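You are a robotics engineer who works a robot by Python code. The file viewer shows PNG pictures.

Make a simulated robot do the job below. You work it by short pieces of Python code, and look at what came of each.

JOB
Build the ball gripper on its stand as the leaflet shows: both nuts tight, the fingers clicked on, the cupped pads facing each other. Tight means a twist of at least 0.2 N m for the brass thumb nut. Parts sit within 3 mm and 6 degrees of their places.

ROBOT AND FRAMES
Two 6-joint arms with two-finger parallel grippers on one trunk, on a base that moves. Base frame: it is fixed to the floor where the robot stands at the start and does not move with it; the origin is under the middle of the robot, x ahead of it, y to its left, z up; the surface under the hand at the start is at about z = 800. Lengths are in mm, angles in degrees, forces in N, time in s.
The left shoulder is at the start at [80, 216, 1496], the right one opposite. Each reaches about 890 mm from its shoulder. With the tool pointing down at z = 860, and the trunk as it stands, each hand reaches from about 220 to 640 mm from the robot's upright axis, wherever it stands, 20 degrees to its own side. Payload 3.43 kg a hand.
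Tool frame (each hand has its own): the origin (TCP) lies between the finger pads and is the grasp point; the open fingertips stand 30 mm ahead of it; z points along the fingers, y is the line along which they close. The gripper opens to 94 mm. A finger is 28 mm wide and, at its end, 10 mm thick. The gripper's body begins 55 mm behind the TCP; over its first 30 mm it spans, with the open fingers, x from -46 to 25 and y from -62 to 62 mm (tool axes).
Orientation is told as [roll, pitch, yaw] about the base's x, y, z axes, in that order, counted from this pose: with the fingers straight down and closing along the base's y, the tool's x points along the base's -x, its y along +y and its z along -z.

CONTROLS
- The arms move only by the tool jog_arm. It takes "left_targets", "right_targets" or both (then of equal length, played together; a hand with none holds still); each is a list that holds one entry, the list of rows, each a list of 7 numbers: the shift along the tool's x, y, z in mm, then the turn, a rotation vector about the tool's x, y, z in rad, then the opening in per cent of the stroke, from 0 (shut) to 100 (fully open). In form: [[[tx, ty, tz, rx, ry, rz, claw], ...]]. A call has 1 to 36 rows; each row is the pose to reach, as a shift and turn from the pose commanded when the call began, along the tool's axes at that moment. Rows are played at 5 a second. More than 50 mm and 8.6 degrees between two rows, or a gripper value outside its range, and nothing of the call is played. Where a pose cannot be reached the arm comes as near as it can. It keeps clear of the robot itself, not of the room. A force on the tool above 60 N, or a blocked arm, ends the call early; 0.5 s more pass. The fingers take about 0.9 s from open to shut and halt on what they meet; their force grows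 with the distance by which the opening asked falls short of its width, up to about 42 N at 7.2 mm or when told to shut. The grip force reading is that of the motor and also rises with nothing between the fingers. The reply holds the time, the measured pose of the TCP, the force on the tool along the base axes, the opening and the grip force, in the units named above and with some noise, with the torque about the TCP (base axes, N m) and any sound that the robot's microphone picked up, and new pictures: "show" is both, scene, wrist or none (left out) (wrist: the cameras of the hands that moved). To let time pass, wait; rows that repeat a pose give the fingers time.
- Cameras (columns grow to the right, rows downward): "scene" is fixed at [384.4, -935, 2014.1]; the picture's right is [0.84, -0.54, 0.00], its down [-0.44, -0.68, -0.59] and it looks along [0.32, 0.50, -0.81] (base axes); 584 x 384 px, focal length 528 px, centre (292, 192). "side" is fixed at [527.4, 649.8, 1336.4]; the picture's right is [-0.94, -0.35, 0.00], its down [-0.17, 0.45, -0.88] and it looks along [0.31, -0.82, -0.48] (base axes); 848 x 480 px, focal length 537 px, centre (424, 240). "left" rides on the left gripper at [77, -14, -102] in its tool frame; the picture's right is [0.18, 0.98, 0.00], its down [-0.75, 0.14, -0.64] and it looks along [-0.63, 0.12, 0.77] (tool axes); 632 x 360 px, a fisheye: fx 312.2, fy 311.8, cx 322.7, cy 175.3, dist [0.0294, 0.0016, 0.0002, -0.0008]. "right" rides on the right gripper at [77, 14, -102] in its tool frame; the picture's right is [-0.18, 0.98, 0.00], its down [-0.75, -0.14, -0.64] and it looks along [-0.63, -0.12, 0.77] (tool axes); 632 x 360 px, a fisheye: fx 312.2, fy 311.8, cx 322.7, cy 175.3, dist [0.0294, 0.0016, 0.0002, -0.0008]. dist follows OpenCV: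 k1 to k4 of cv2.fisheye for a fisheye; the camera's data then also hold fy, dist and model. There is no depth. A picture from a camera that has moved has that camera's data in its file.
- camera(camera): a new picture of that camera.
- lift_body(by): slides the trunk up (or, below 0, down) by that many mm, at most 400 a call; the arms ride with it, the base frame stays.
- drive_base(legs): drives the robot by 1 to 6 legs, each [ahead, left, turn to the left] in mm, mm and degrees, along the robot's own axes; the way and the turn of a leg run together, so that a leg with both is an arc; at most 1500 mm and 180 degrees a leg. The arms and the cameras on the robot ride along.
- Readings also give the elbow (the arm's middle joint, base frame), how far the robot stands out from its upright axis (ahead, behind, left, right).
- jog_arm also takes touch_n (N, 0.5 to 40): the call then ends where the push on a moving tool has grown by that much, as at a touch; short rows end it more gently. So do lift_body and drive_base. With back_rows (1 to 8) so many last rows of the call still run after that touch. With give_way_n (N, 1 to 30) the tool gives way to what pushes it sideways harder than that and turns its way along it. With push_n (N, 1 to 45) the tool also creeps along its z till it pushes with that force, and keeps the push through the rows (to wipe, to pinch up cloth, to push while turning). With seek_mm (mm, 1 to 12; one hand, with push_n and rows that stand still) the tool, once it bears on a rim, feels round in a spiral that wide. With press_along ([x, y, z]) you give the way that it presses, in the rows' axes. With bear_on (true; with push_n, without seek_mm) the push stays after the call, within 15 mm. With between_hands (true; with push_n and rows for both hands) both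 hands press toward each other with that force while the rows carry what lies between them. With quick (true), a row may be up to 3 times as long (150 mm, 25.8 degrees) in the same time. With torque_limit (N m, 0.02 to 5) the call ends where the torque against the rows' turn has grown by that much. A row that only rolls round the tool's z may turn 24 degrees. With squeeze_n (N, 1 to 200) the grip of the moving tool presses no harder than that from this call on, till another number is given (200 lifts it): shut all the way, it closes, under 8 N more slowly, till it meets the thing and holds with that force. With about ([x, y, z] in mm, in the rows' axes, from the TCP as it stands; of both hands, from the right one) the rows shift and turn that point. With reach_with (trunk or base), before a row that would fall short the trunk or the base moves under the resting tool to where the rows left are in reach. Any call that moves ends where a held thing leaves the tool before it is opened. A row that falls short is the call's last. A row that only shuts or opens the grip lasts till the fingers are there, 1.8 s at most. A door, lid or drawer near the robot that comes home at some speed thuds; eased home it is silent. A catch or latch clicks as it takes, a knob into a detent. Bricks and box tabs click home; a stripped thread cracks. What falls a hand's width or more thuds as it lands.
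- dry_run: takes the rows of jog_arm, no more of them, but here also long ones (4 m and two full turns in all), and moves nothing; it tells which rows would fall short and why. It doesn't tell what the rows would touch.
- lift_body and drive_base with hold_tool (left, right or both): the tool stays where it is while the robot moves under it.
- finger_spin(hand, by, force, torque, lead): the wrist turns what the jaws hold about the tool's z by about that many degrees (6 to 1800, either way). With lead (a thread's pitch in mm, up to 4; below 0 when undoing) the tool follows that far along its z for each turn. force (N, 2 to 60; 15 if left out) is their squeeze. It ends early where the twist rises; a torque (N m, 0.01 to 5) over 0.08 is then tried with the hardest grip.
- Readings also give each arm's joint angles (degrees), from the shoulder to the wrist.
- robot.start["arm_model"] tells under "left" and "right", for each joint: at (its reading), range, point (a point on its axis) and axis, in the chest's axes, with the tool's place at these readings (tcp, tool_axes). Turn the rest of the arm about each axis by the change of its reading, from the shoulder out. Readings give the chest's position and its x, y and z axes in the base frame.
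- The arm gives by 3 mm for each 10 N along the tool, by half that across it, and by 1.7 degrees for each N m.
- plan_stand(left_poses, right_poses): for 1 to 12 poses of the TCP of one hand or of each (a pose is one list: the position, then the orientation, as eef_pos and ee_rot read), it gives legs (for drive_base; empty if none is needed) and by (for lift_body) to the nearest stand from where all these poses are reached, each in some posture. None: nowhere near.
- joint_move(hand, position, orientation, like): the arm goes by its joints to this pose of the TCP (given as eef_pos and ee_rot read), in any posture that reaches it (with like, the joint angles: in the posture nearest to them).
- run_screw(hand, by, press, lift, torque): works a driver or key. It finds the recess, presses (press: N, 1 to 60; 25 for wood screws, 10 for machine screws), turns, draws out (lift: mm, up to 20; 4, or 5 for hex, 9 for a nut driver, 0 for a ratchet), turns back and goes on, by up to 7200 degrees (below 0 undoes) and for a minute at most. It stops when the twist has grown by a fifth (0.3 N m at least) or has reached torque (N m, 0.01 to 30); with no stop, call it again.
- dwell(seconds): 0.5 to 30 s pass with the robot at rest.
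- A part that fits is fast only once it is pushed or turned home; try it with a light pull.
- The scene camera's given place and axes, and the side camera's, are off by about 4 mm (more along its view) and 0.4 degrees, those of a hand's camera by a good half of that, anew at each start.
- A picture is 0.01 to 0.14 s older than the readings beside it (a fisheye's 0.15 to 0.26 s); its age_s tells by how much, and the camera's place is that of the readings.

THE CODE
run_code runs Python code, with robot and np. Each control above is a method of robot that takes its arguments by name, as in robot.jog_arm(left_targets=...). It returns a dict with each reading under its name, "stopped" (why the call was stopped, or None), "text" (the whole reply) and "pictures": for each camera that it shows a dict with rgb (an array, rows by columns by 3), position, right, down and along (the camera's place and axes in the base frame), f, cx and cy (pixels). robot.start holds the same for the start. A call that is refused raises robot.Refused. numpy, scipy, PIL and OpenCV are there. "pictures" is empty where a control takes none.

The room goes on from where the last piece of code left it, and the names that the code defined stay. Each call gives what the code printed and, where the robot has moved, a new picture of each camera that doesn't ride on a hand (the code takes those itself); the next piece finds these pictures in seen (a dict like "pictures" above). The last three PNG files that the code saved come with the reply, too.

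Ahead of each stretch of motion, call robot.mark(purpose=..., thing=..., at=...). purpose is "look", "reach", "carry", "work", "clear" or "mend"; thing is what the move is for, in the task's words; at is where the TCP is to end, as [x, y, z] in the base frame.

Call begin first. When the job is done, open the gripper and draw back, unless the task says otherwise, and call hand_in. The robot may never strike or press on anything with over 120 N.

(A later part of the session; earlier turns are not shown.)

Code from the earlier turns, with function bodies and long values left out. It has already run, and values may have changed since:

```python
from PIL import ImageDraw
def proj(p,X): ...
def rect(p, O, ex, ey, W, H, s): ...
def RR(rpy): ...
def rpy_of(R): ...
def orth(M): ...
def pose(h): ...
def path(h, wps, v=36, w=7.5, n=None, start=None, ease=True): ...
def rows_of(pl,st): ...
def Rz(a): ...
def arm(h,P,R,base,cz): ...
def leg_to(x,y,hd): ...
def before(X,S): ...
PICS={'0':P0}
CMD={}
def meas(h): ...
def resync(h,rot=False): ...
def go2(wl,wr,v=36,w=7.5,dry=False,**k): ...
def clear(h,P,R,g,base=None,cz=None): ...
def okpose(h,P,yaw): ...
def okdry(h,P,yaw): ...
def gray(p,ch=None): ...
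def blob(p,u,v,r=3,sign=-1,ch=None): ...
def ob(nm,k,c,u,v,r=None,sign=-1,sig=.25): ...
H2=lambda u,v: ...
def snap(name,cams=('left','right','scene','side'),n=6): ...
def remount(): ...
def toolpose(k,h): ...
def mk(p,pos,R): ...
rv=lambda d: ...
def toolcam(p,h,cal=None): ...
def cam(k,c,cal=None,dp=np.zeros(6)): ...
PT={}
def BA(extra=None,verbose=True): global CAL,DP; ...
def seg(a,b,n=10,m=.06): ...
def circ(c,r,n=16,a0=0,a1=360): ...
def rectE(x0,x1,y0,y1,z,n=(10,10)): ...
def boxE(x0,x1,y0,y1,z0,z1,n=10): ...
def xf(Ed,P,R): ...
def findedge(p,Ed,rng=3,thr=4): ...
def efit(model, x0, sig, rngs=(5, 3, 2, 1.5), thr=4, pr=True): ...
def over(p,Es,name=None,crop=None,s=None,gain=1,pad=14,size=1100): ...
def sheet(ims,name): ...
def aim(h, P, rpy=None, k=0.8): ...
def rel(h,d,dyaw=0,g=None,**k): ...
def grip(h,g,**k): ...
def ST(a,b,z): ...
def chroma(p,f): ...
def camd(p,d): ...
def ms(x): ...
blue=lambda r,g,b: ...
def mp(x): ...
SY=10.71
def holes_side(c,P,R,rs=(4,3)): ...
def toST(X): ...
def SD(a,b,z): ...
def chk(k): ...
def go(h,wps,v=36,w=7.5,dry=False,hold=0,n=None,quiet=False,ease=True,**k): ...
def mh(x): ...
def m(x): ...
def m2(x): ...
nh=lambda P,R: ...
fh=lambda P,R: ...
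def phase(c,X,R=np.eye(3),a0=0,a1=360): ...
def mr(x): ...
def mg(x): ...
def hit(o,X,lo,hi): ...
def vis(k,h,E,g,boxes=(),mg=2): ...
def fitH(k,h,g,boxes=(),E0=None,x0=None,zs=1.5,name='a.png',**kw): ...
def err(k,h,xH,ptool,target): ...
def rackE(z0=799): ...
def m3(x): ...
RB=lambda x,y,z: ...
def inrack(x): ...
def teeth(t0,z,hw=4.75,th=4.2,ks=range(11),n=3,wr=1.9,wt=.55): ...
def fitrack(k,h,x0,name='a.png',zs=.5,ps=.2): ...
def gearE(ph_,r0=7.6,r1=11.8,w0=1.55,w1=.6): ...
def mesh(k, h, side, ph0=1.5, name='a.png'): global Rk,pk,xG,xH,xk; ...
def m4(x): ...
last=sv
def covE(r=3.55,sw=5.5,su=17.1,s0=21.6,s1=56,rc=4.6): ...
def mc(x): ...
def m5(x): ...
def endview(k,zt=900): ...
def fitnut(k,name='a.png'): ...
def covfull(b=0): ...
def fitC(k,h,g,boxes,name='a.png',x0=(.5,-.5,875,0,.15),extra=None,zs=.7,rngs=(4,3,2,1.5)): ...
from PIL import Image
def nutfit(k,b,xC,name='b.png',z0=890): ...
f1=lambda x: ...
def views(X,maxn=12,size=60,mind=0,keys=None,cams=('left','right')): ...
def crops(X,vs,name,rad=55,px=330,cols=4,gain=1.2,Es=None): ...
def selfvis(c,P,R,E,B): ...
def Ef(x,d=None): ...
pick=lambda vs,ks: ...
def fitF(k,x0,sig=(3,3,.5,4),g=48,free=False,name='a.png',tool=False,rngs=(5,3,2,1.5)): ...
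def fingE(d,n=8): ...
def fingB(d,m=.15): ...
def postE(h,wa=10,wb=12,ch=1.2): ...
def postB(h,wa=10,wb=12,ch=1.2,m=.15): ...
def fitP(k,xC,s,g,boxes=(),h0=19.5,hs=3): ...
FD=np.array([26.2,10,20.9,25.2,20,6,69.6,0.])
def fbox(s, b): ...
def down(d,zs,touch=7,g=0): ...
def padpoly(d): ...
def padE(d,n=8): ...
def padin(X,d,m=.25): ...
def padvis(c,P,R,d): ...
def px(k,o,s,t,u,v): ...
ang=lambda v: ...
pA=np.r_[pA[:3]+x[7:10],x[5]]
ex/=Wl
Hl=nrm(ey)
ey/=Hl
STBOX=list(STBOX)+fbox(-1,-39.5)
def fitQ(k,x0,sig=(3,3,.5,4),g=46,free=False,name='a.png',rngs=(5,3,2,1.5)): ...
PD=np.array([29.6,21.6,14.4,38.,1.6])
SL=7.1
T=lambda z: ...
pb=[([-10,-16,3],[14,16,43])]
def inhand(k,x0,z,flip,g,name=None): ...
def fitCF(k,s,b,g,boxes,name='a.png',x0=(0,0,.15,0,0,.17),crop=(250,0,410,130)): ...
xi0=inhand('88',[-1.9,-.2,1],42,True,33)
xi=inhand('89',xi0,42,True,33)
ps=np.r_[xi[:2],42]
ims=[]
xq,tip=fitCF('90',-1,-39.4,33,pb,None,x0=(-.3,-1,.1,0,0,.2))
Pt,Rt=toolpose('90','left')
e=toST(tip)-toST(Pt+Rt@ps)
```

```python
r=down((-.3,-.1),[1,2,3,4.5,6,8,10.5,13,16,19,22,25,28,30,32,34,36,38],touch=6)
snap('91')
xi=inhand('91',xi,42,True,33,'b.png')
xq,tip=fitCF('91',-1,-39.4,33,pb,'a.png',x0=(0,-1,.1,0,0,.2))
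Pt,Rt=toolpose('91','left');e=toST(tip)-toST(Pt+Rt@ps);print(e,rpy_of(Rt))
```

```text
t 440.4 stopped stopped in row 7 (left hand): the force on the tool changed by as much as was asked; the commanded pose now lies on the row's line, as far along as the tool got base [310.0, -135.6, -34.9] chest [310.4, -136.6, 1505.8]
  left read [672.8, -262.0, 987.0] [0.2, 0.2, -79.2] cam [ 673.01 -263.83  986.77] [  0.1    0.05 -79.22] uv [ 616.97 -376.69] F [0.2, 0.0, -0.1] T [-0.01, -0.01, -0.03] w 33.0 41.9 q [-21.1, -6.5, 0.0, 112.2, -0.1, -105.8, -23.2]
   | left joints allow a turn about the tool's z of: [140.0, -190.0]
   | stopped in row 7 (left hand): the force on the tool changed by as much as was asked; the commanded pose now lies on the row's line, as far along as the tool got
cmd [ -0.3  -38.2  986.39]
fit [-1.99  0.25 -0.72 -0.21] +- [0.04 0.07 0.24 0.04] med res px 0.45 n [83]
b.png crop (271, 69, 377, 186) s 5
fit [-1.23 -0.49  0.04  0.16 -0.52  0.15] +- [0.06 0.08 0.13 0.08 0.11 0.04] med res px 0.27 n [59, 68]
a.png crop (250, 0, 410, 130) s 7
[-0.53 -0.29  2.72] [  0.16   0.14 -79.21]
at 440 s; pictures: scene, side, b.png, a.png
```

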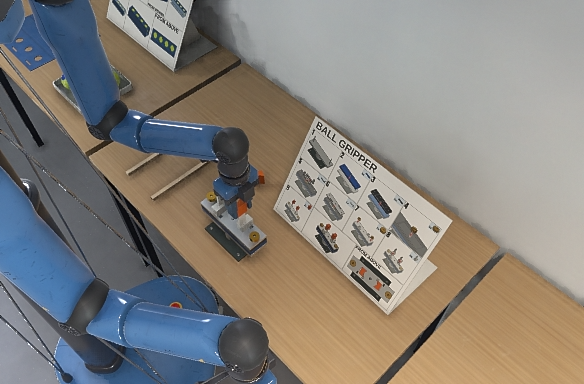

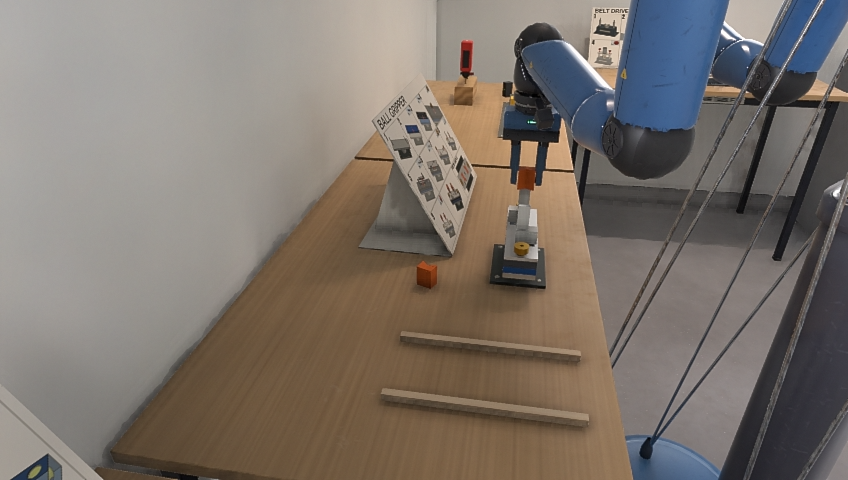

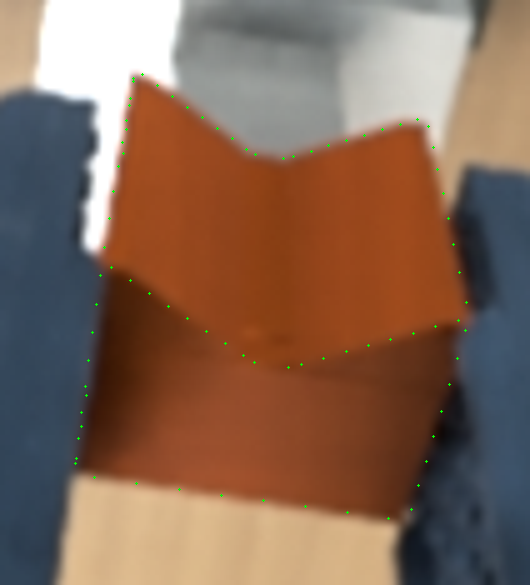

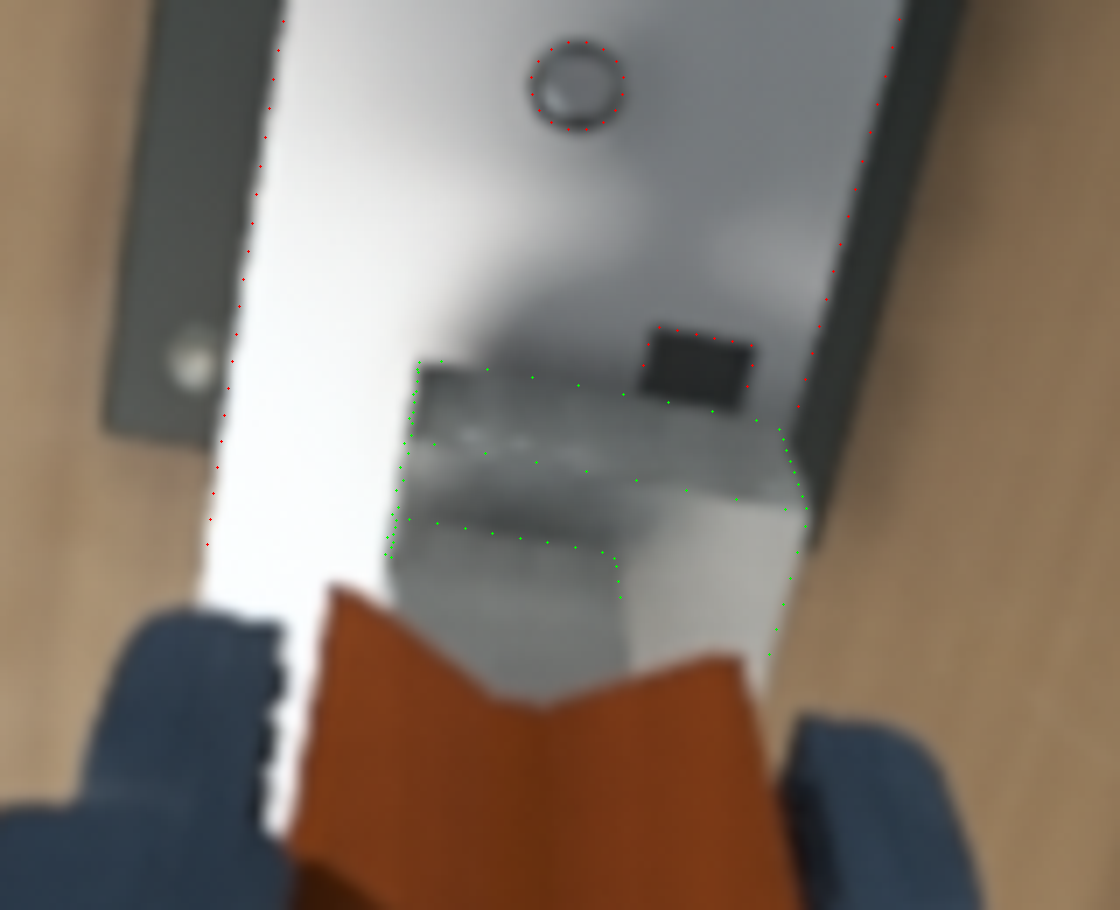

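```python
def inhand6(k,x0,z,flip,g,name=None,d=None):
    d=PD if d is None else d
    tc=toolcam(PICS[k]['left'],'left');R0=np.diag([1,-1,-1.]) if flip else np.diag([-1,1,-1.])
    RP=lambda x:(np.r_[x[:2],z]-rv(x[2:5])@R0@[SL,0,0],rv(x[2:5])@R0)
    P,R=RP(np.array(x0,float));Pt,Rt=toolpose(k,'left')
    ok=padvis(tc,P,R,d)&vis(k,'left',xf(xf(padE(d),P,R),Pt,Rt),g,mg=0)
    def f(x):
        E=padE(d+np.array([2,2,2,0,0])*x[5]);E[:,0]-=x[5];return [(tc,xf(E[ok],*RP(x)))]
    x=efit(f,[*x0[:5],0],[2,1,2,2,2,.3],thr=2,rngs=(3,2,1.5));E=f(x)[0][1]
    return x,over(tc,[E[:1],E],None,size=620,gain=1.3)
ims=[]
for k,z,g in(('87',41.5,42),('88',42,33),('89',42,33),('91',42,33)):
    x,im=inhand6(k,[-2,0,0,0,0],z,True,g);ims.append(im);print(k,rpy_of(toolpose(k,'left')[1]))
sheet(ims[:2],'a.png');sheet(ims[2:],'b.png')
```

```text
fit [-1.69 -0.84  0.63 -0.04  0.32  0.05] +- [0.07 0.08 0.14 0.13 0.21 0.03] med res px 0.33 n [88]
87 [ 0.1  -0.13 71.51]
fit [-1.81 -0.47  1.34  0.5   0.62 -0.15] +- [0.07 0.09 0.14 0.14 0.25 0.03] med res px 0.43 n [87]
88 [ 0.2  -0.22 71.51]
fit [-2.01 -0.18  0.9  -0.02 -0.27 -0.25] +- [0.08 0.08 0.14 0.12 0.2  0.03] med res px 0.35 n [89]
89 [ -0.08   0.18 -78.33]
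fit [-2.01 -0.19  0.95 -0.04 -0.25 -0.24] +- [0.07 0.07 0.13 0.12 0.2  0.03] med res px 0.35 n [89]
91 [  0.16   0.14 -79.21]
at 440 s; pictures: a.png, b.png
```

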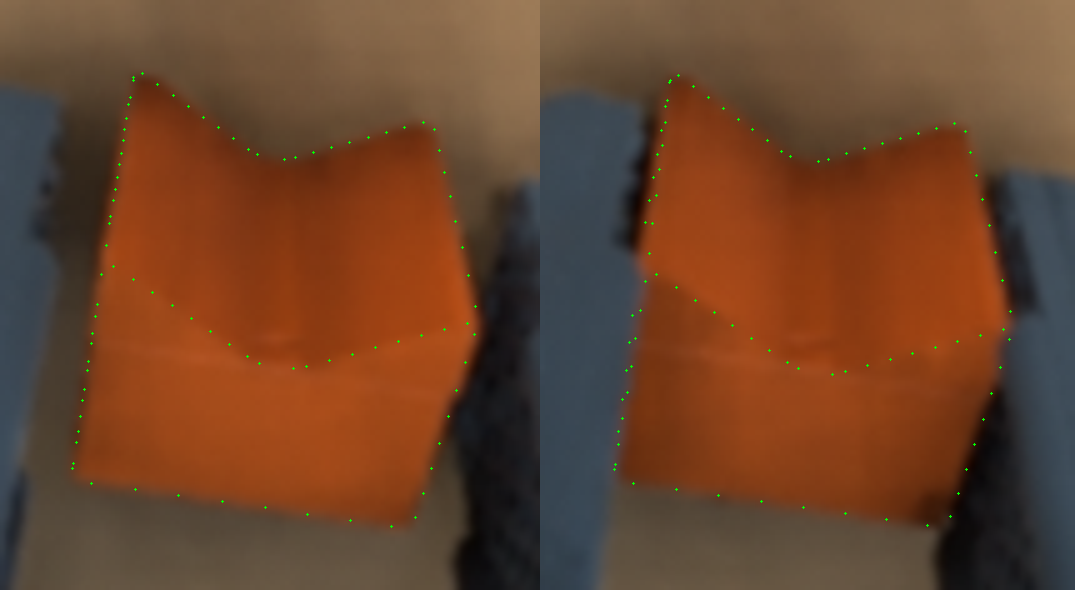

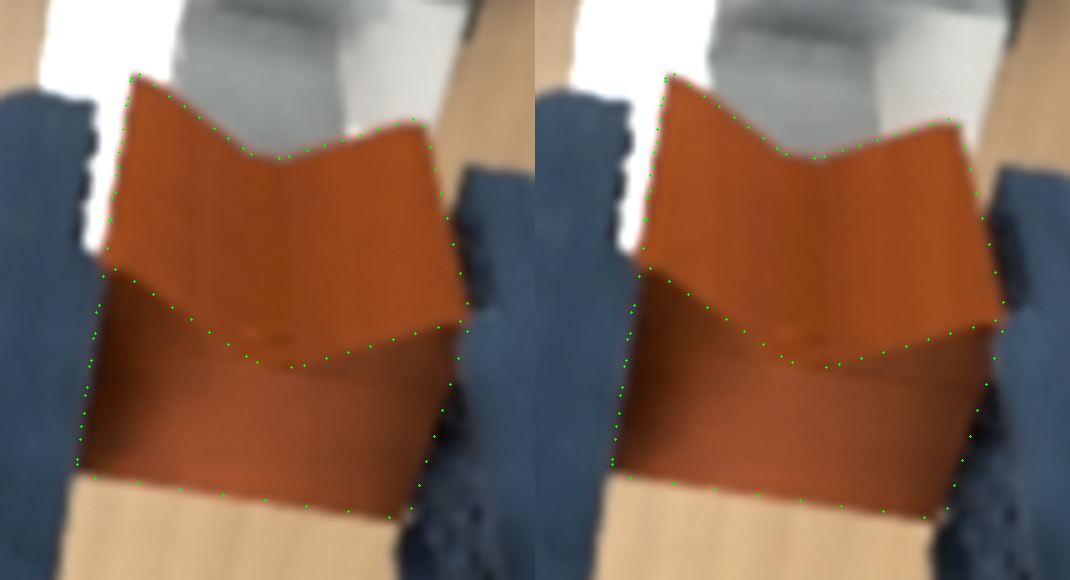

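```python
ps=np.array([-2.3,-.2,42]);SL=6.8
r=rel('left',[0,0,-3.5],n=3,hold=3)
snap('92',('left',))
xq,tip=fitCF('92',-1,-39.6,33,pb,None,x0=(-.5,-.7,.1,0,0,.2))
Pt,Rt=toolpose('92','left');e=toST(tip)-toST(Pt+Rt@ps);print(e,rpy_of(Rt),'F',np.array(last['left_mean force'])@Rz(SY),'T',np.array(last['left_ft_torque'])@Rz(SY))
```

```text
t 441.7 stopped None base [310.0, -135.6, -34.9] chest [310.5, -136.5, 1505.9]
  left read [673.1, -262.9, 983.0] [0.1, 0.1, -79.8] cam [ 673.87 -262.85  984.25] [  0.15   0.08 -79.77] uv [ 617.99 -375.87] F [-0.5, -0.3, 0.2] T [0.0, 0.02, -0.01] w 33.0 41.7 q [-21.3, -6.6, 0.0, 111.6, -0.1, -105.1, -23.6]
   | left_mean force: [0.03, 0.19, -0.27]
   | right_mean force: [0.45, -0.11, -0.04]
   | left joints allow a turn about the tool's z of: [140.0, -190.0]
  cmd [ 673.5  -262.79  982.89] [  0.    0.  -79.6] stand-frame cmd [ -0.3  -38.2  982.89] meas [ -0.33 -38.28 983.62]
fit [ 0.3  -0.27 -0.05 -0.15 -0.72  0.15] +- [0.05 0.08 0.12 0.08 0.1  0.04] med res px 0.19 n [60, 63]
[ 0.59 -0.08  5.98] [  0.12   0.09 -79.79] F [ 0.06  0.18 -0.27] T [ 0.    0.02 -0.01]
at 442 s; pictures: scene, side
```

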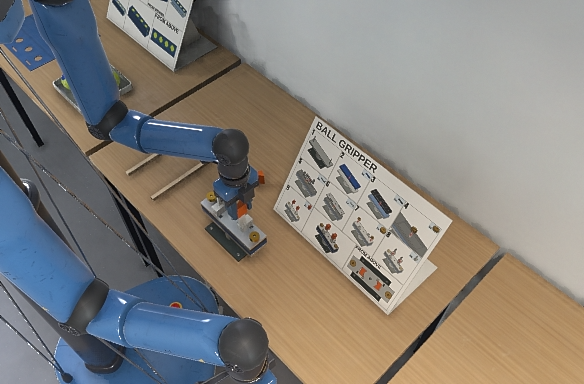

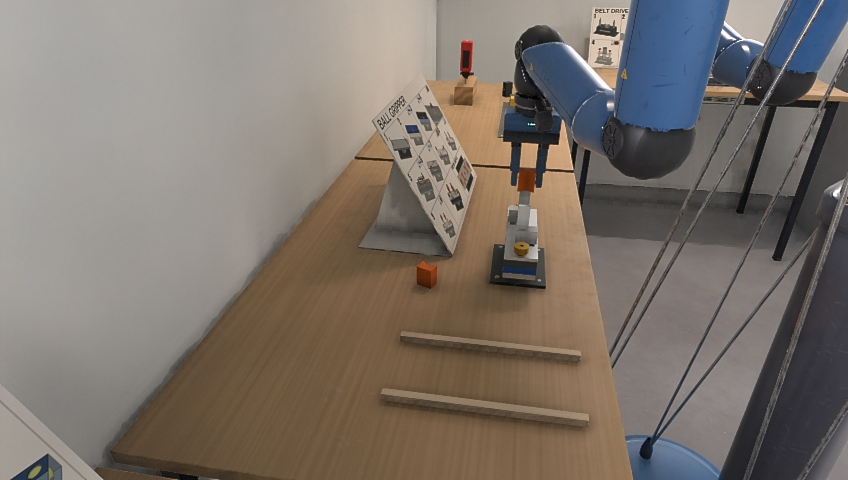

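```python
r=down((.2,.2),[2,5,8,11,14,17,20,23,25,27,29,31,33],touch=8)
snap('93')
xi6,_=inhand6('93',[-2.3,0,0,0,0],42,True,33)
xq,tip=fitCF('93',-1,-40.2,33,pb,'a.png',x0=(0,-.5,.1,0,0,.2),crop=(240,0,420,140))
Pt,Rt=toolpose('93','left');e=toST(tip)-toST(Pt+Rt@ps);print(e,rpy_of(Rt))
```

```text
t 445.1 stopped stopped in row 13 (left hand): the force on the tool changed by as much as was asked; the commanded pose now lies on the row's line, as far along as the tool got base [310.0, -135.6, -34.9] chest [310.7, -136.4, 1505.8]
  left read [673.5, -263.9, 954.3] [0.1, 0.1, -79.8] cam [ 673.92 -262.68  954.65] [  0.06   0.06 -79.71] uv [ 618.07 -375.71] F [0.5, 0.0, 2.7] T [-0.01, -0.03, 0.03] w 33.0 42.2 q [-21.1, -7.0, 0.0, 106.9, -0.1, -99.9, -23.7]
   | left joints allow a turn about the tool's z of: [140.0, -190.0]
   | stopped in row 13 (left hand): the force on the tool changed by as much as was asked; the commanded pose now lies on the row's line, as far along as the tool got
cmd [ -0.1  -38.   953.98]
fit [-2.08 -0.26  1.08  0.33 -0.32 -0.25] +- [0.08 0.07 0.12 0.12 0.19 0.03] med res px 0.33 n [88]
fit [-0.64 -0.86  0.01 -0.04 -0.21  0.09] +- [0.04 0.07 0.11 0.08 0.11 0.03] med res px 0.19 n [62, 29]
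a.png crop (240, 0, 420, 140) s 7
[-0.33 -0.31 35.13] [  0.09   0.08 -79.76]
at 445 s; pictures: scene, side, a.png
```

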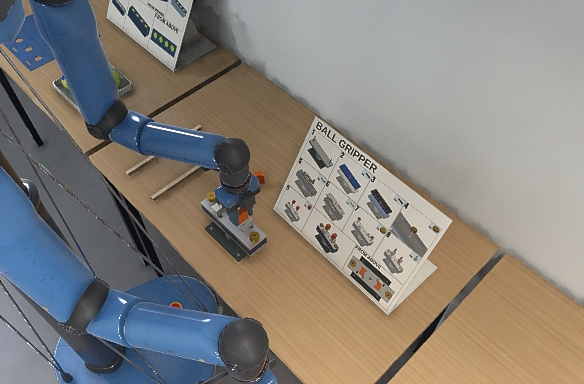

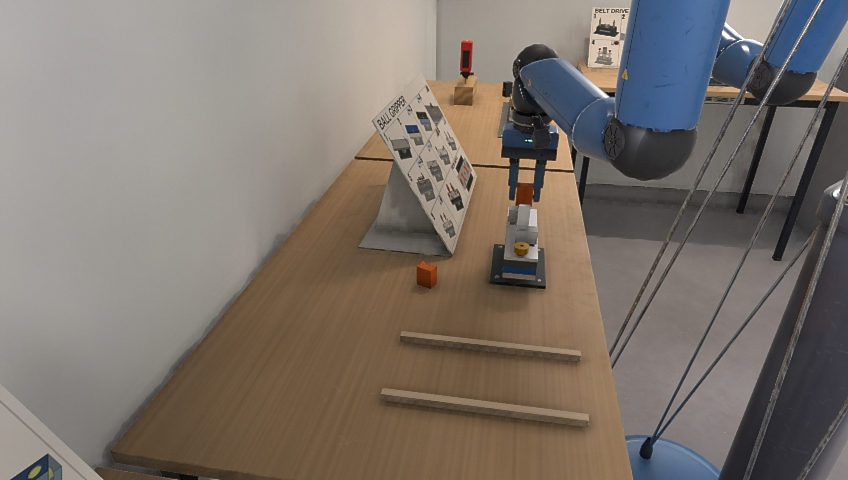

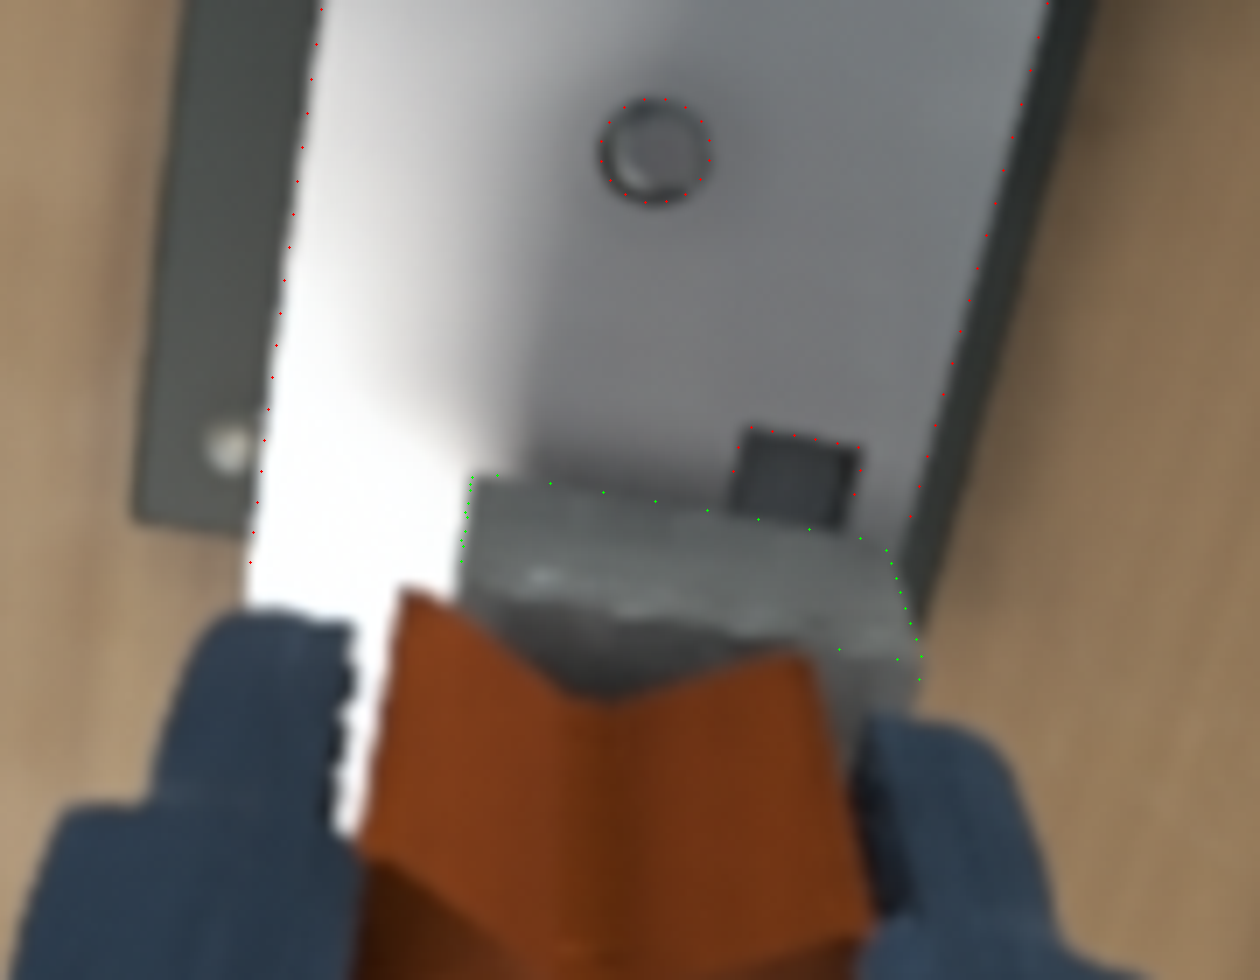

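```python
robot.mark(purpose='work',thing='first cupped pad',at=[float(x) for x in CMD['left'][0]])
r=rel('left',[0,0,-4.2],n=3,hold=2)
snap('94',('left',))
xi6,_=inhand6('94',[-2.3,0,0,0,0],42,True,33)
xq,tip=fitCF('94',-1,-40.2,33,pb,None,x0=(0,-.5,.1,0,0,.2))
Pt,Rt=toolpose('94','left');e=toST(tip)-toST(Pt+Rt@ps);print(e,rpy_of(Rt))
```

```text
t 446.1 stopped None base [309.9, -135.6, -34.9] chest [308.5, -136.4, 1505.6]
  left read [673.4, -264.2, 954.1] [0.2, -0.1, -79.7] cam [ 675.33 -262.95  955.69] [  0.25  -0.08 -79.68] uv [ 619.41 -376.23] F [-1.0, 0.2, 11.6] T [-0.01, -0.04, 0.03] w 33.0 41.6 q [-21.1, -7.0, 0.0, 106.8, -0.1, -99.6, -23.8]
   | left_mean force: [-1.59, 0.57, 11.18]
   | right_mean force: [-0.29, 0.17, 0.13]
   | left joints allow a turn about the tool's z of: [140.0, -190.0]
  cmd [ 673.66 -262.56  949.78] [  0.    0.  -79.6] stand-frame cmd [ -0.1  -38.   949.78] meas [  0.4  -39.13 954.9 ]
fit [-2.16 -0.19  0.99  0.21 -0.43 -0.22] +- [0.07 0.07 0.13 0.12 0.19 0.03] med res px 0.3 n [89]
fit [ 0.54 -1.25  0.05 -0.21 -0.39  0.14] +- [0.04 0.08 0.12 0.08 0.11 0.03] med res px 0.21 n [59, 29]
[ 0.02 -0.35 34.7 ] [  0.22  -0.09 -79.69]
at 446 s; pictures: scene, side
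```

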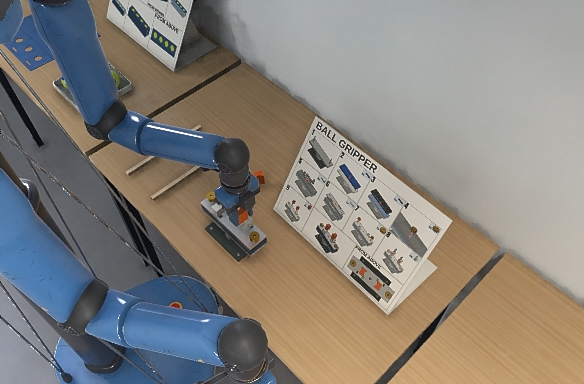

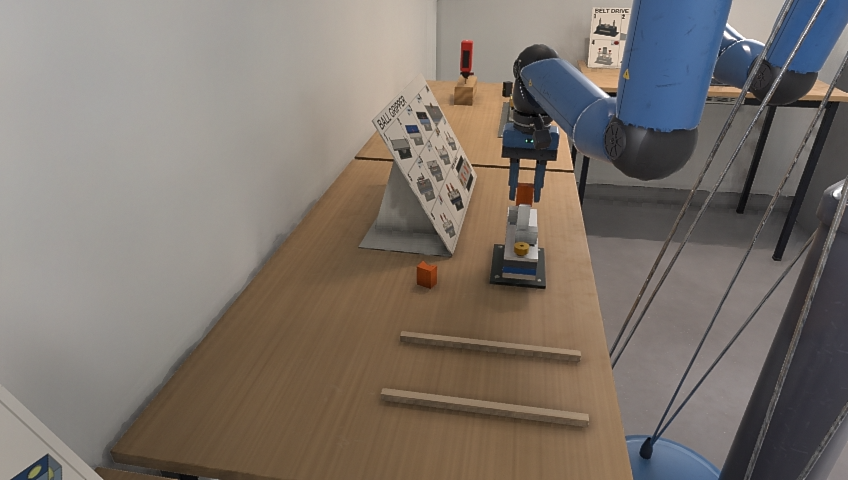

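```python
O=PT['TL']+ey*(Hl*.6+22)+ex*125
Lc=O+ex*55+ey*45
vs=views(Lc,12);print([(round(d),k,h) for d,k,h,_ in vs])
ims=[]
for d,k,h,_ in vs:
    im=Image.fromarray(rect(cam(k,h),O,ex,ey,115,95,3.6));ImageDraw.Draw(im).text((2,2),k+h,fill=(255,0,0));ims.append(im)
S=Image.new('RGB',(ims[0].width*4,ims[0].height*3))
for i,im in enumerate(ims): S.paste(im,(i%4*im.width,i//4*im.height))
S.save('c.png')
```

```text
[(172, '86', 'left'), (355, '2', 'left'), (361, '7', 'left'), (366, '6', 'left'), (382, '36', 'left'), (386, '68', 'left'), (388, '66', 'left'), (389, '67', 'left'), (391, '65', 'left'), (406, '4', 'left'), (406, '5', 'left'), (433, '26', 'right')]
at 446 s; pictures: c.png
```

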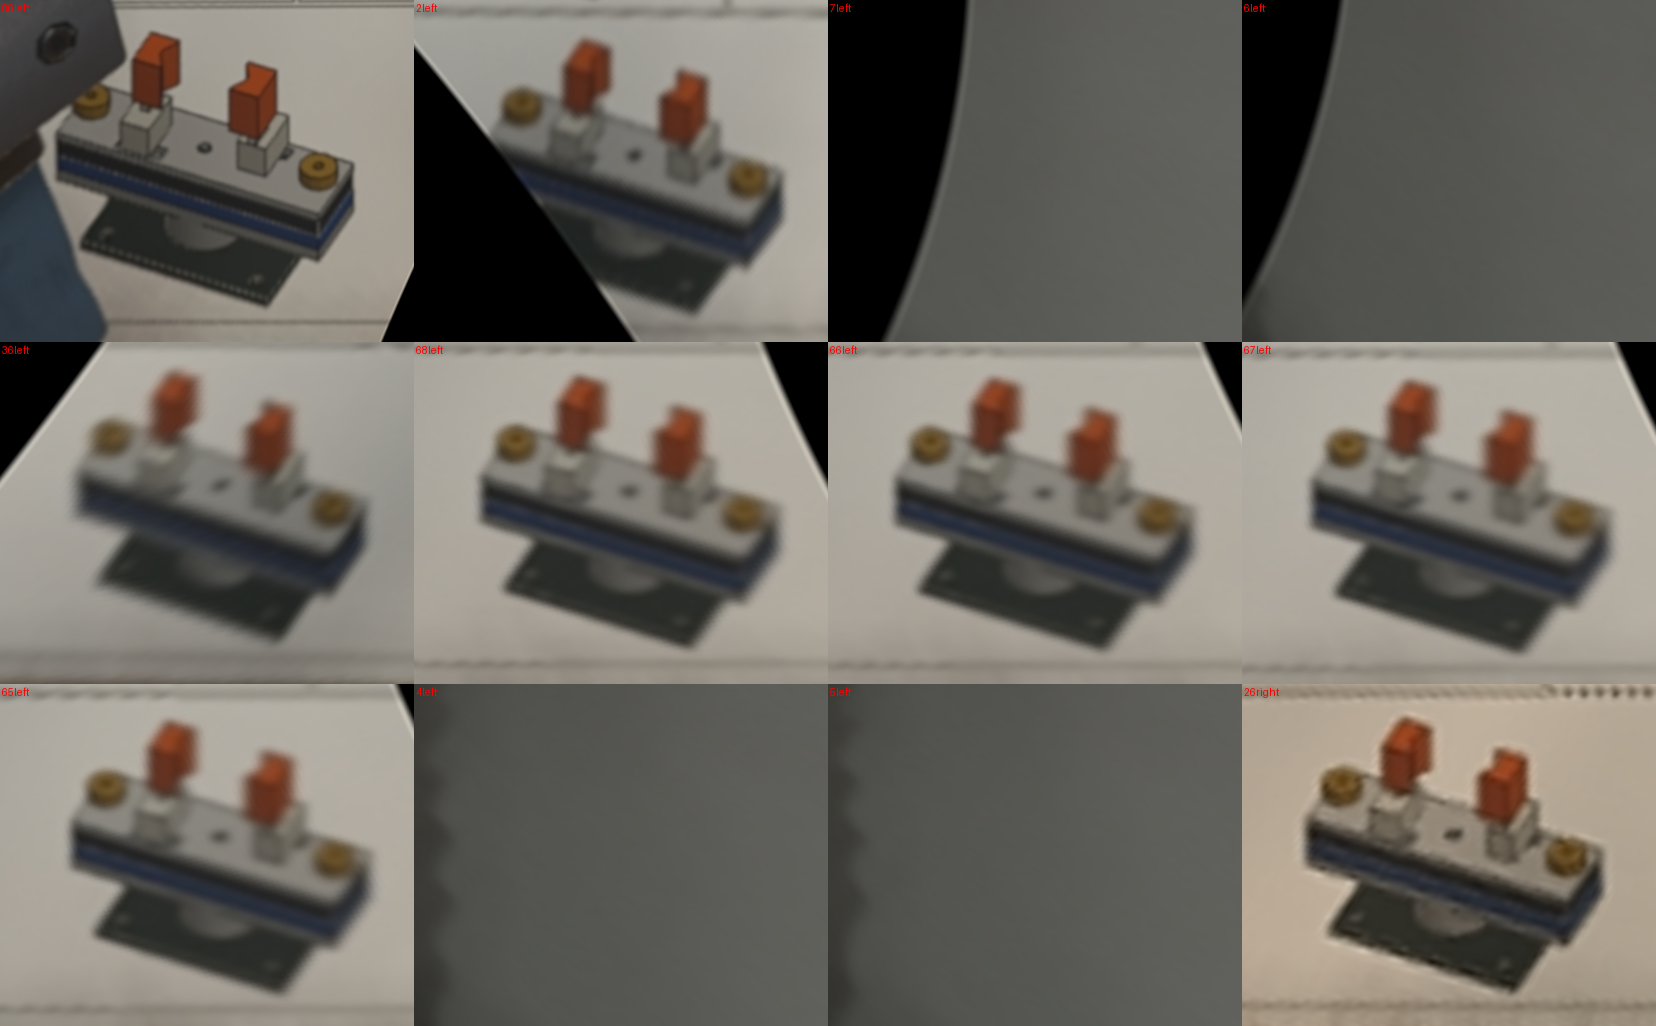

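```python
LI=rect(cam('86','left'),O+ex*12+ey*5,ex,ey,92,72,15)
Image.fromarray(np.uint8(np.clip(LI*1.4,0,255))).save('c.png')
cv_=covfull(0)[:,:3];print(cv_.min(0),cv_.max(0))
```

```text
[-28. -98.   0.] [28. 98.  0.]
at 446 s; pictures: c.png
```

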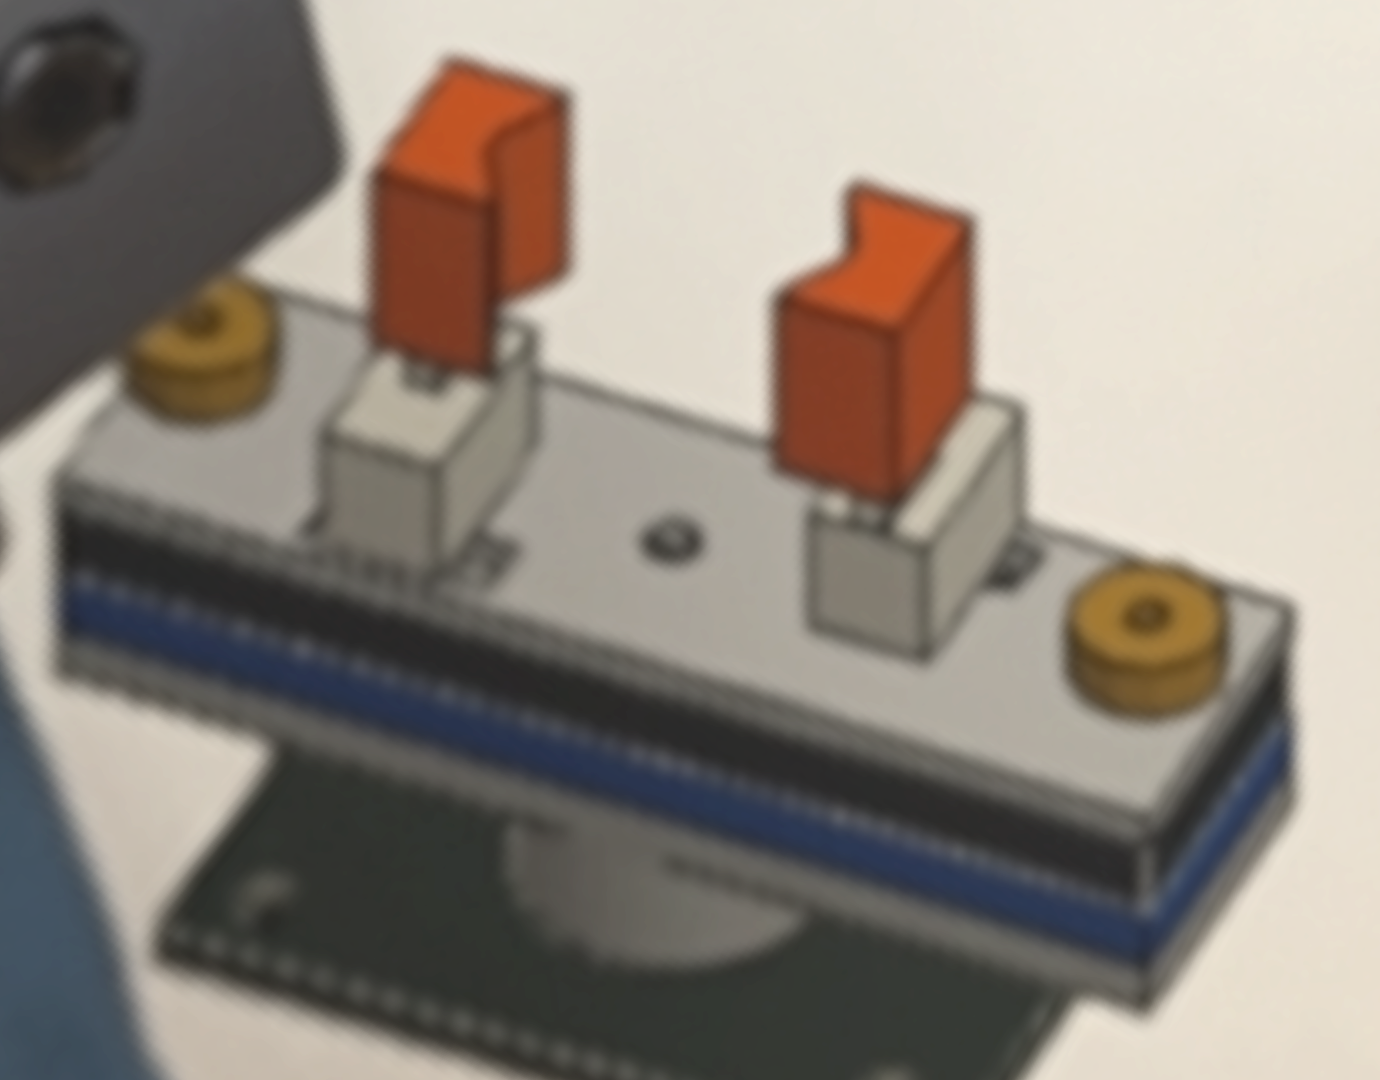

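```python
STBOX=list(STBOX)+[([-16,-48.5,912],[16,-24.5,951.5])]
robot.mark(purpose='clear',thing='first cupped pad',at=[float(x) for x in CMD['left'][0]+[0,0,50]])
r=rel('left',[0,0,3.5],g=44,n=2,hold=2)
assert last['left_width']>40
P0=CMD['left'][0];GA=pA[:3]+Rz(pA[3])@[10,0,0]
wps=[(P0+[0,0,52],None,None),(ST(55,-5,1005),[0,0,-86],None),([*(GA[:2]+[-8,-8]),920],[0,0,pA[3]],48),([*GA[:2],897],None,None),([*GA[:2],876],None,None)]
pl,_=path('left',wps,v=24,start=CMD['left'])
for p in pl: print(toST(p[0]),rpy_of(p[1])[2].round(),clear('left',p[0],p[1],p[2]))
print(clear('left',np.r_[GA[:2],840],RR([0,0,pA[3]]),46))
t=robot.dry_run(left_targets=[rows_of(pl,CMD['left'])])['text'];print(t)
```

```text
t 447.0 stopped None base [310.1, -135.6, -34.9] chest [310.7, -137.0, 1505.5]
  left read [674.1, -260.8, 953.8] [0.2, 0.0, -79.7] cam [ 674.29 -262.96  954.31] [  0.19  -0.1  -79.79] uv [ 618.39 -376.06] F [0.0, 0.0, 0.5] T [0.01, 0.02, 0.0] w 43.9 0.0 q [-21.0, -7.3, 0.0, 106.9, -0.2, -99.5, -23.9]
   | left_mean force: [0.0, -0.55, 0.52]
   | right_mean force: [0.14, 0.24, 0.46]
   | left joints allow a turn about the tool's z of: [140.0, -190.0]
  cmd [ 673.66 -262.56  953.28] [  0.    0.  -79.6] stand-frame cmd [ -0.1  -38.   953.28] meas [  0.55 -37.44 954.05]
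[ -0.1  -38.   963.61] -80.0 {'fore': 249, 'elbow': 411, 'hand': 144, 'cam': 247, 'r': 459, 'j6': 102, 'az': -21}
[ -0.02 -37.95 986.47] -80.0 {'fore': 261, 'elbow': 409, 'hand': 155, 'cam': 258, 'r': 443, 'j6': 106, 'az': -21}
[   7.03  -33.73 1001.18] -80.0 {'fore': 262, 'elbow': 408, 'hand': 156, 'cam': 259, 'r': 432, 'j6': 108, 'az': -19}
[  23.25  -24.02 1005.16] -82.0 {'fore': 250, 'elbow': 408, 'hand': 145, 'cam': 248, 'r': 428, 'j6': 109, 'az': -16}
[  42.7   -12.16 1004.5 ] -85.0 {'fore': 233, 'elbow': 409, 'hand': 128, 'cam': 232, 'r': 428, 'j6': 109, 'az': -12}
[ 60.     0.16 998.97] -87.0 {'fore': 216, 'elbow': 410, 'hand': 111, 'cam': 218, 'r': 432, 'j6': 108, 'az': -8}
[ 74.75  13.04 987.67] -89.0 {'fore': 199, 'elbow': 413, 'hand': 94, 'cam': 205, 'r': 439, 'j6': 106, 'az': -4}
[ 88.98  26.04 975.18] -91.0 {'fore': 182, 'elbow': 415, 'hand': 78, 'cam': 195, 'r': 448, 'j6': 104, 'az': -1}
[103.2   39.04 962.69] -94.0 {'fore': 167, 'elbow': 415, 'hand': 65, 'cam': 186, 'r': 458, 'j6': 101, 'az': 3}
[117.43  52.04 950.21] -96.0 {'fore': 153, 'elbow': 414, 'hand': 58, 'cam': 181, 'r': 468, 'j6': 99, 'az': 6}
[131.65  65.03 937.72] -98.0 {'fore': 141, 'elbow': 411, 'hand': 57, 'cam': 178, 'r': 480, 'j6': 97, 'az': 10}
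[145.39  77.42 924.56] -100.0 {'fore': 131, 'elbow': 407, 'hand': 60, 'cam': 178, 'r': 493, 'j6': 95, 'az': 13}
[155.9   86.08 907.48] -101.0 {'fore': 121, 'elbow': 402, 'hand': 60, 'cam': 178, 'r': 509, 'j6': 92, 'az': 16}
[161.19  89.85 886.33] -101.0 {'fore': 112, 'elbow': 397, 'hand': 61, 'cam': 177, 'r': 527, 'j6': 88, 'az': 17}
[161.19  89.85 876.  ] -101.0 {'fore': 108, 'elbow': 395, 'hand': 60, 'cam': 175, 'r': 535, 'j6': 86, 'az': 17}
{'fore': 96, 'elbow': 387, 'hand': 53, 'cam': 171, 'r': 564, 'j6': 79, 'az': 17}
every row is in reach
at 447 s; pictures: scene, side
```

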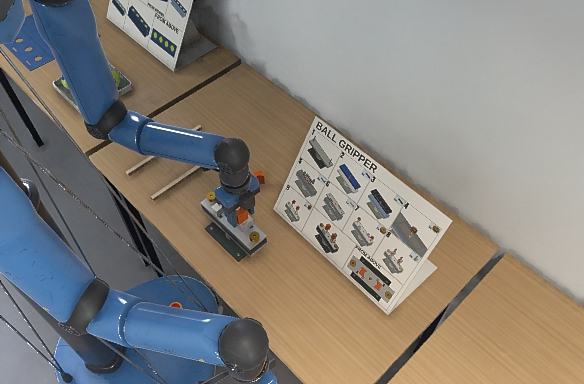

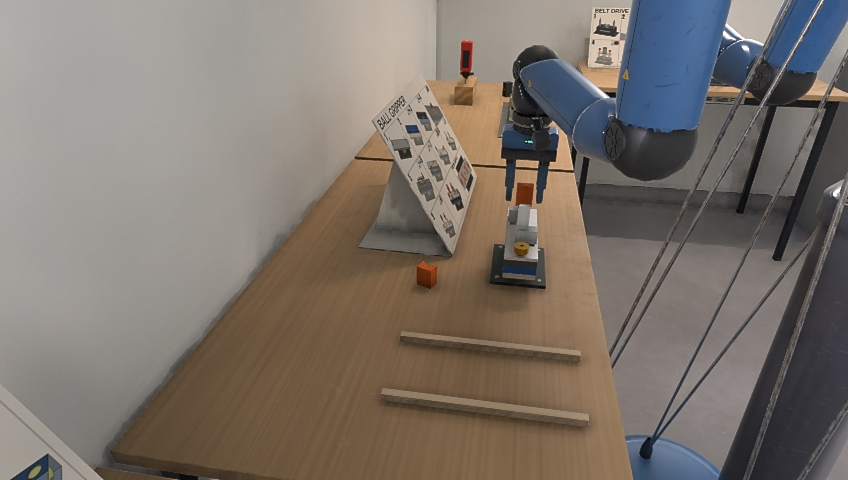

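```python
robot.mark(purpose='reach',thing='second cupped pad',at=[float(GA[0]),float(GA[1]),838.])
r=go('left',wps,v=24,hold=2)
snap('95')
pA1=fitQ('95',np.r_[pA[:2],798.5,pA[3]],sig=(3,3,.3,4),rngs=(7,5,3,2,1.5))
```

```text
t 450.5 stopped None base [310.0, -135.6, -34.9] chest [310.7, -137.1, 1505.6]
  left read [808.9, -108.2, 876.4] [-0.2, 0.0, -101.1] cam [ 808.73 -107.59  878.16] [  -0.33   -0.09 -100.92] uv [ 777.76 -246.39] F [-0.6, -0.8, -0.8] T [0.01, -0.04, 0.01] w 47.9 0.0 q [16.7, -3.7, 0.0, 89.5, 0.1, -86.0, -82.8]
   | left_mean force: [0.63, 0.6, -0.26]
   | right_mean force: [-0.06, -0.14, -0.19]
   | left joints allow a turn about the tool's z of: [90.0, -250.0]
  cmd [ 808.38 -106.96  876.  ] [   0.      0.   -101.11] stand-frame cmd [161.19  89.85 876.  ] meas [161.44  88.85 877.28]
fit [ 810.4   -99.79  798.99 -101.57] +- [0.04 0.13 0.26 0.18] med res px 0.19 n [73]
a.png crop (276, 51, 368, 149) s 8
at 451 s; pictures: scene, side, a.png
```

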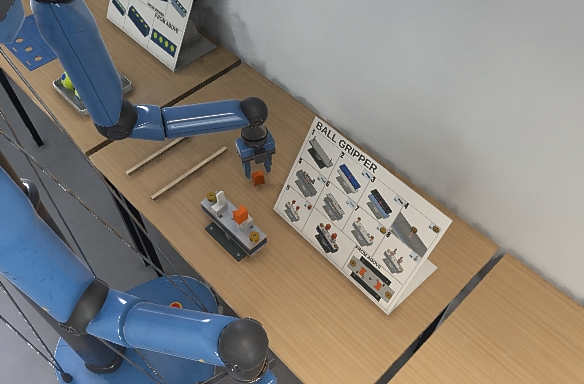

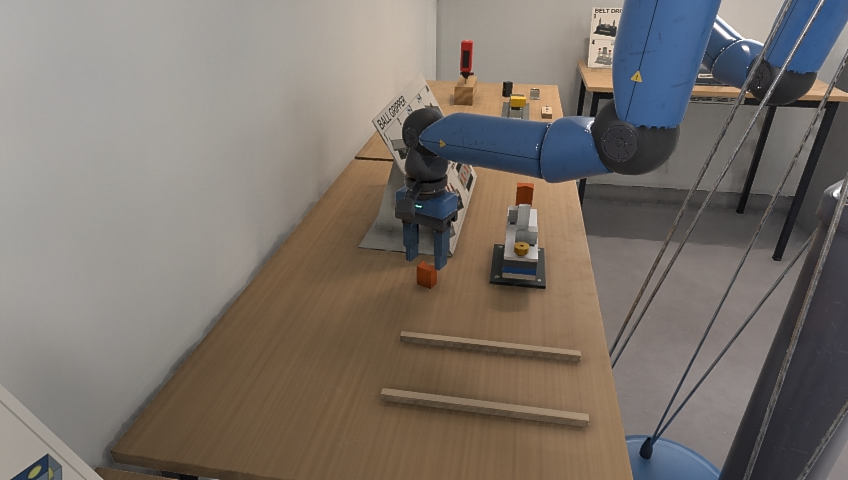

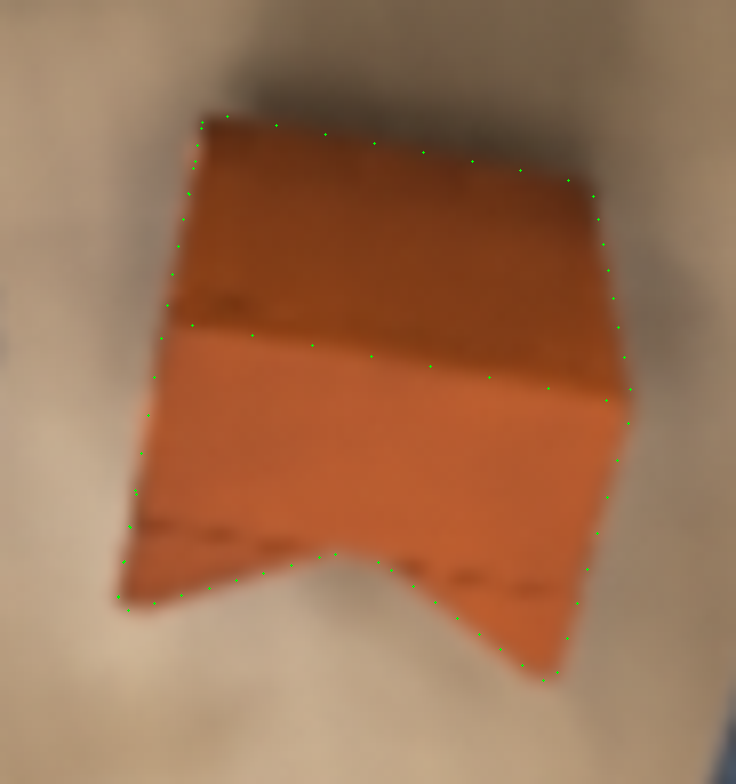

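```python
GA=pA1[:3]+Rz(pA1[3])@[9.5,0,0]
r=go('left',[(aim('left',[*GA[:2],839]),[0,0,pA1[3]-.2],42)],v=12,hold=2)
snap('96',('left',));pA2=fitQ('96',pA1,g=42,sig=(3,3,.3,3),name=None)
Pt,Rt=toolpose('96','left');p_=(pA2[:3]+Rz(pA2[3])@[SL,0,0]-Pt)@Rt;print('slot in tool',p_)
xa,im0=inhand6('96',[*p_[:2],0,0,0],p_[2],False,42)
r=grip('left',0,hold=1)
snap('97',('left',))
zt=(p_[2]+toolpose('97','left')[0][2]-798.4)/2
xi,im1=inhand6('97',[p_[0],0,0,0,0],zt,False,last['left_width']);sheet([im0,im1],'a.png')
ps=np.r_[xi[:2],zt];print(ps)
```

```text
t 452.0 stopped None base [310.0, -135.6, -34.9] chest [310.7, -137.0, 1505.6]
  left read [808.1, -107.6, 838.3] [0.0, -0.1, -101.8] cam [ 807.02 -107.35  838.54] [  -0.12   -0.04 -101.86] uv [ 776.11 -245.86] F [-0.6, 0.7, -0.3] T [-0.01, 0.0, 0.01] w 42.6 0.0 q [16.6, -2.5, 0.0, 81.1, 0.1, -78.7, -83.6]
   | left_mean force: [0.32, 0.01, -0.28]
   | right_mean force: [0.2, 0.13, 0.03]
   | left joints allow a turn about the tool's z of: [80.0, -250.0]
  cmd [ 808.16 -108.35  837.98] [   0.      0.   -101.77] stand-frame cmd [160.71  88.53 837.98] meas [160.28  89.5  838.42]
fit [ 810.65  -98.62  798.96 -101.45] +- [0.04 0.1  0.14 0.15] med res px 0.23 n [82]
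slot in tool [ 2.55  1.28 39.45]
fit [ 2.38  1.26  0.03 -0.39 -0.31  0.03] +- [0.07 0.05 0.1  0.15 0.15 0.02] med res px 0.19 n [82]
t 453.2 stopped None base [310.0, -135.6, -34.9] chest [310.8, -137.0, 1505.6]
  left read [808.2, -107.7, 838.6] [0.0, -0.1, -101.8] cam [ 807.07 -107.42  838.82] [  -0.15   -0.03 -101.86] uv [ 776.16 -245.94] F [-0.3, 0.3, 0.4] T [0.01, 0.01, 0.03] w 32.2 41.9 q [16.6, -2.5, 0.0, 81.1, 0.1, -78.8, -83.5]
   | left_mean force: [0.02, -0.02, -0.15]
   | right_mean force: [0.12, 0.01, -0.09]
   | left joints allow a turn about the tool's z of: [80.0, -250.0]
  cmd [ 808.16 -108.35  837.98] [   0.      0.   -101.77] stand-frame cmd [160.71  88.53 837.98] meas [160.34  89.4  838.71]
fit [ 2.99  0.5   0.21 -0.35  0.58 -0.51] +- [0.13 0.1  0.18 0.21 0.28 0.05] med res px 0.67 n [71]
[ 2.99  0.5  39.88]
at 453 s; pictures: scene, side, a.png
```

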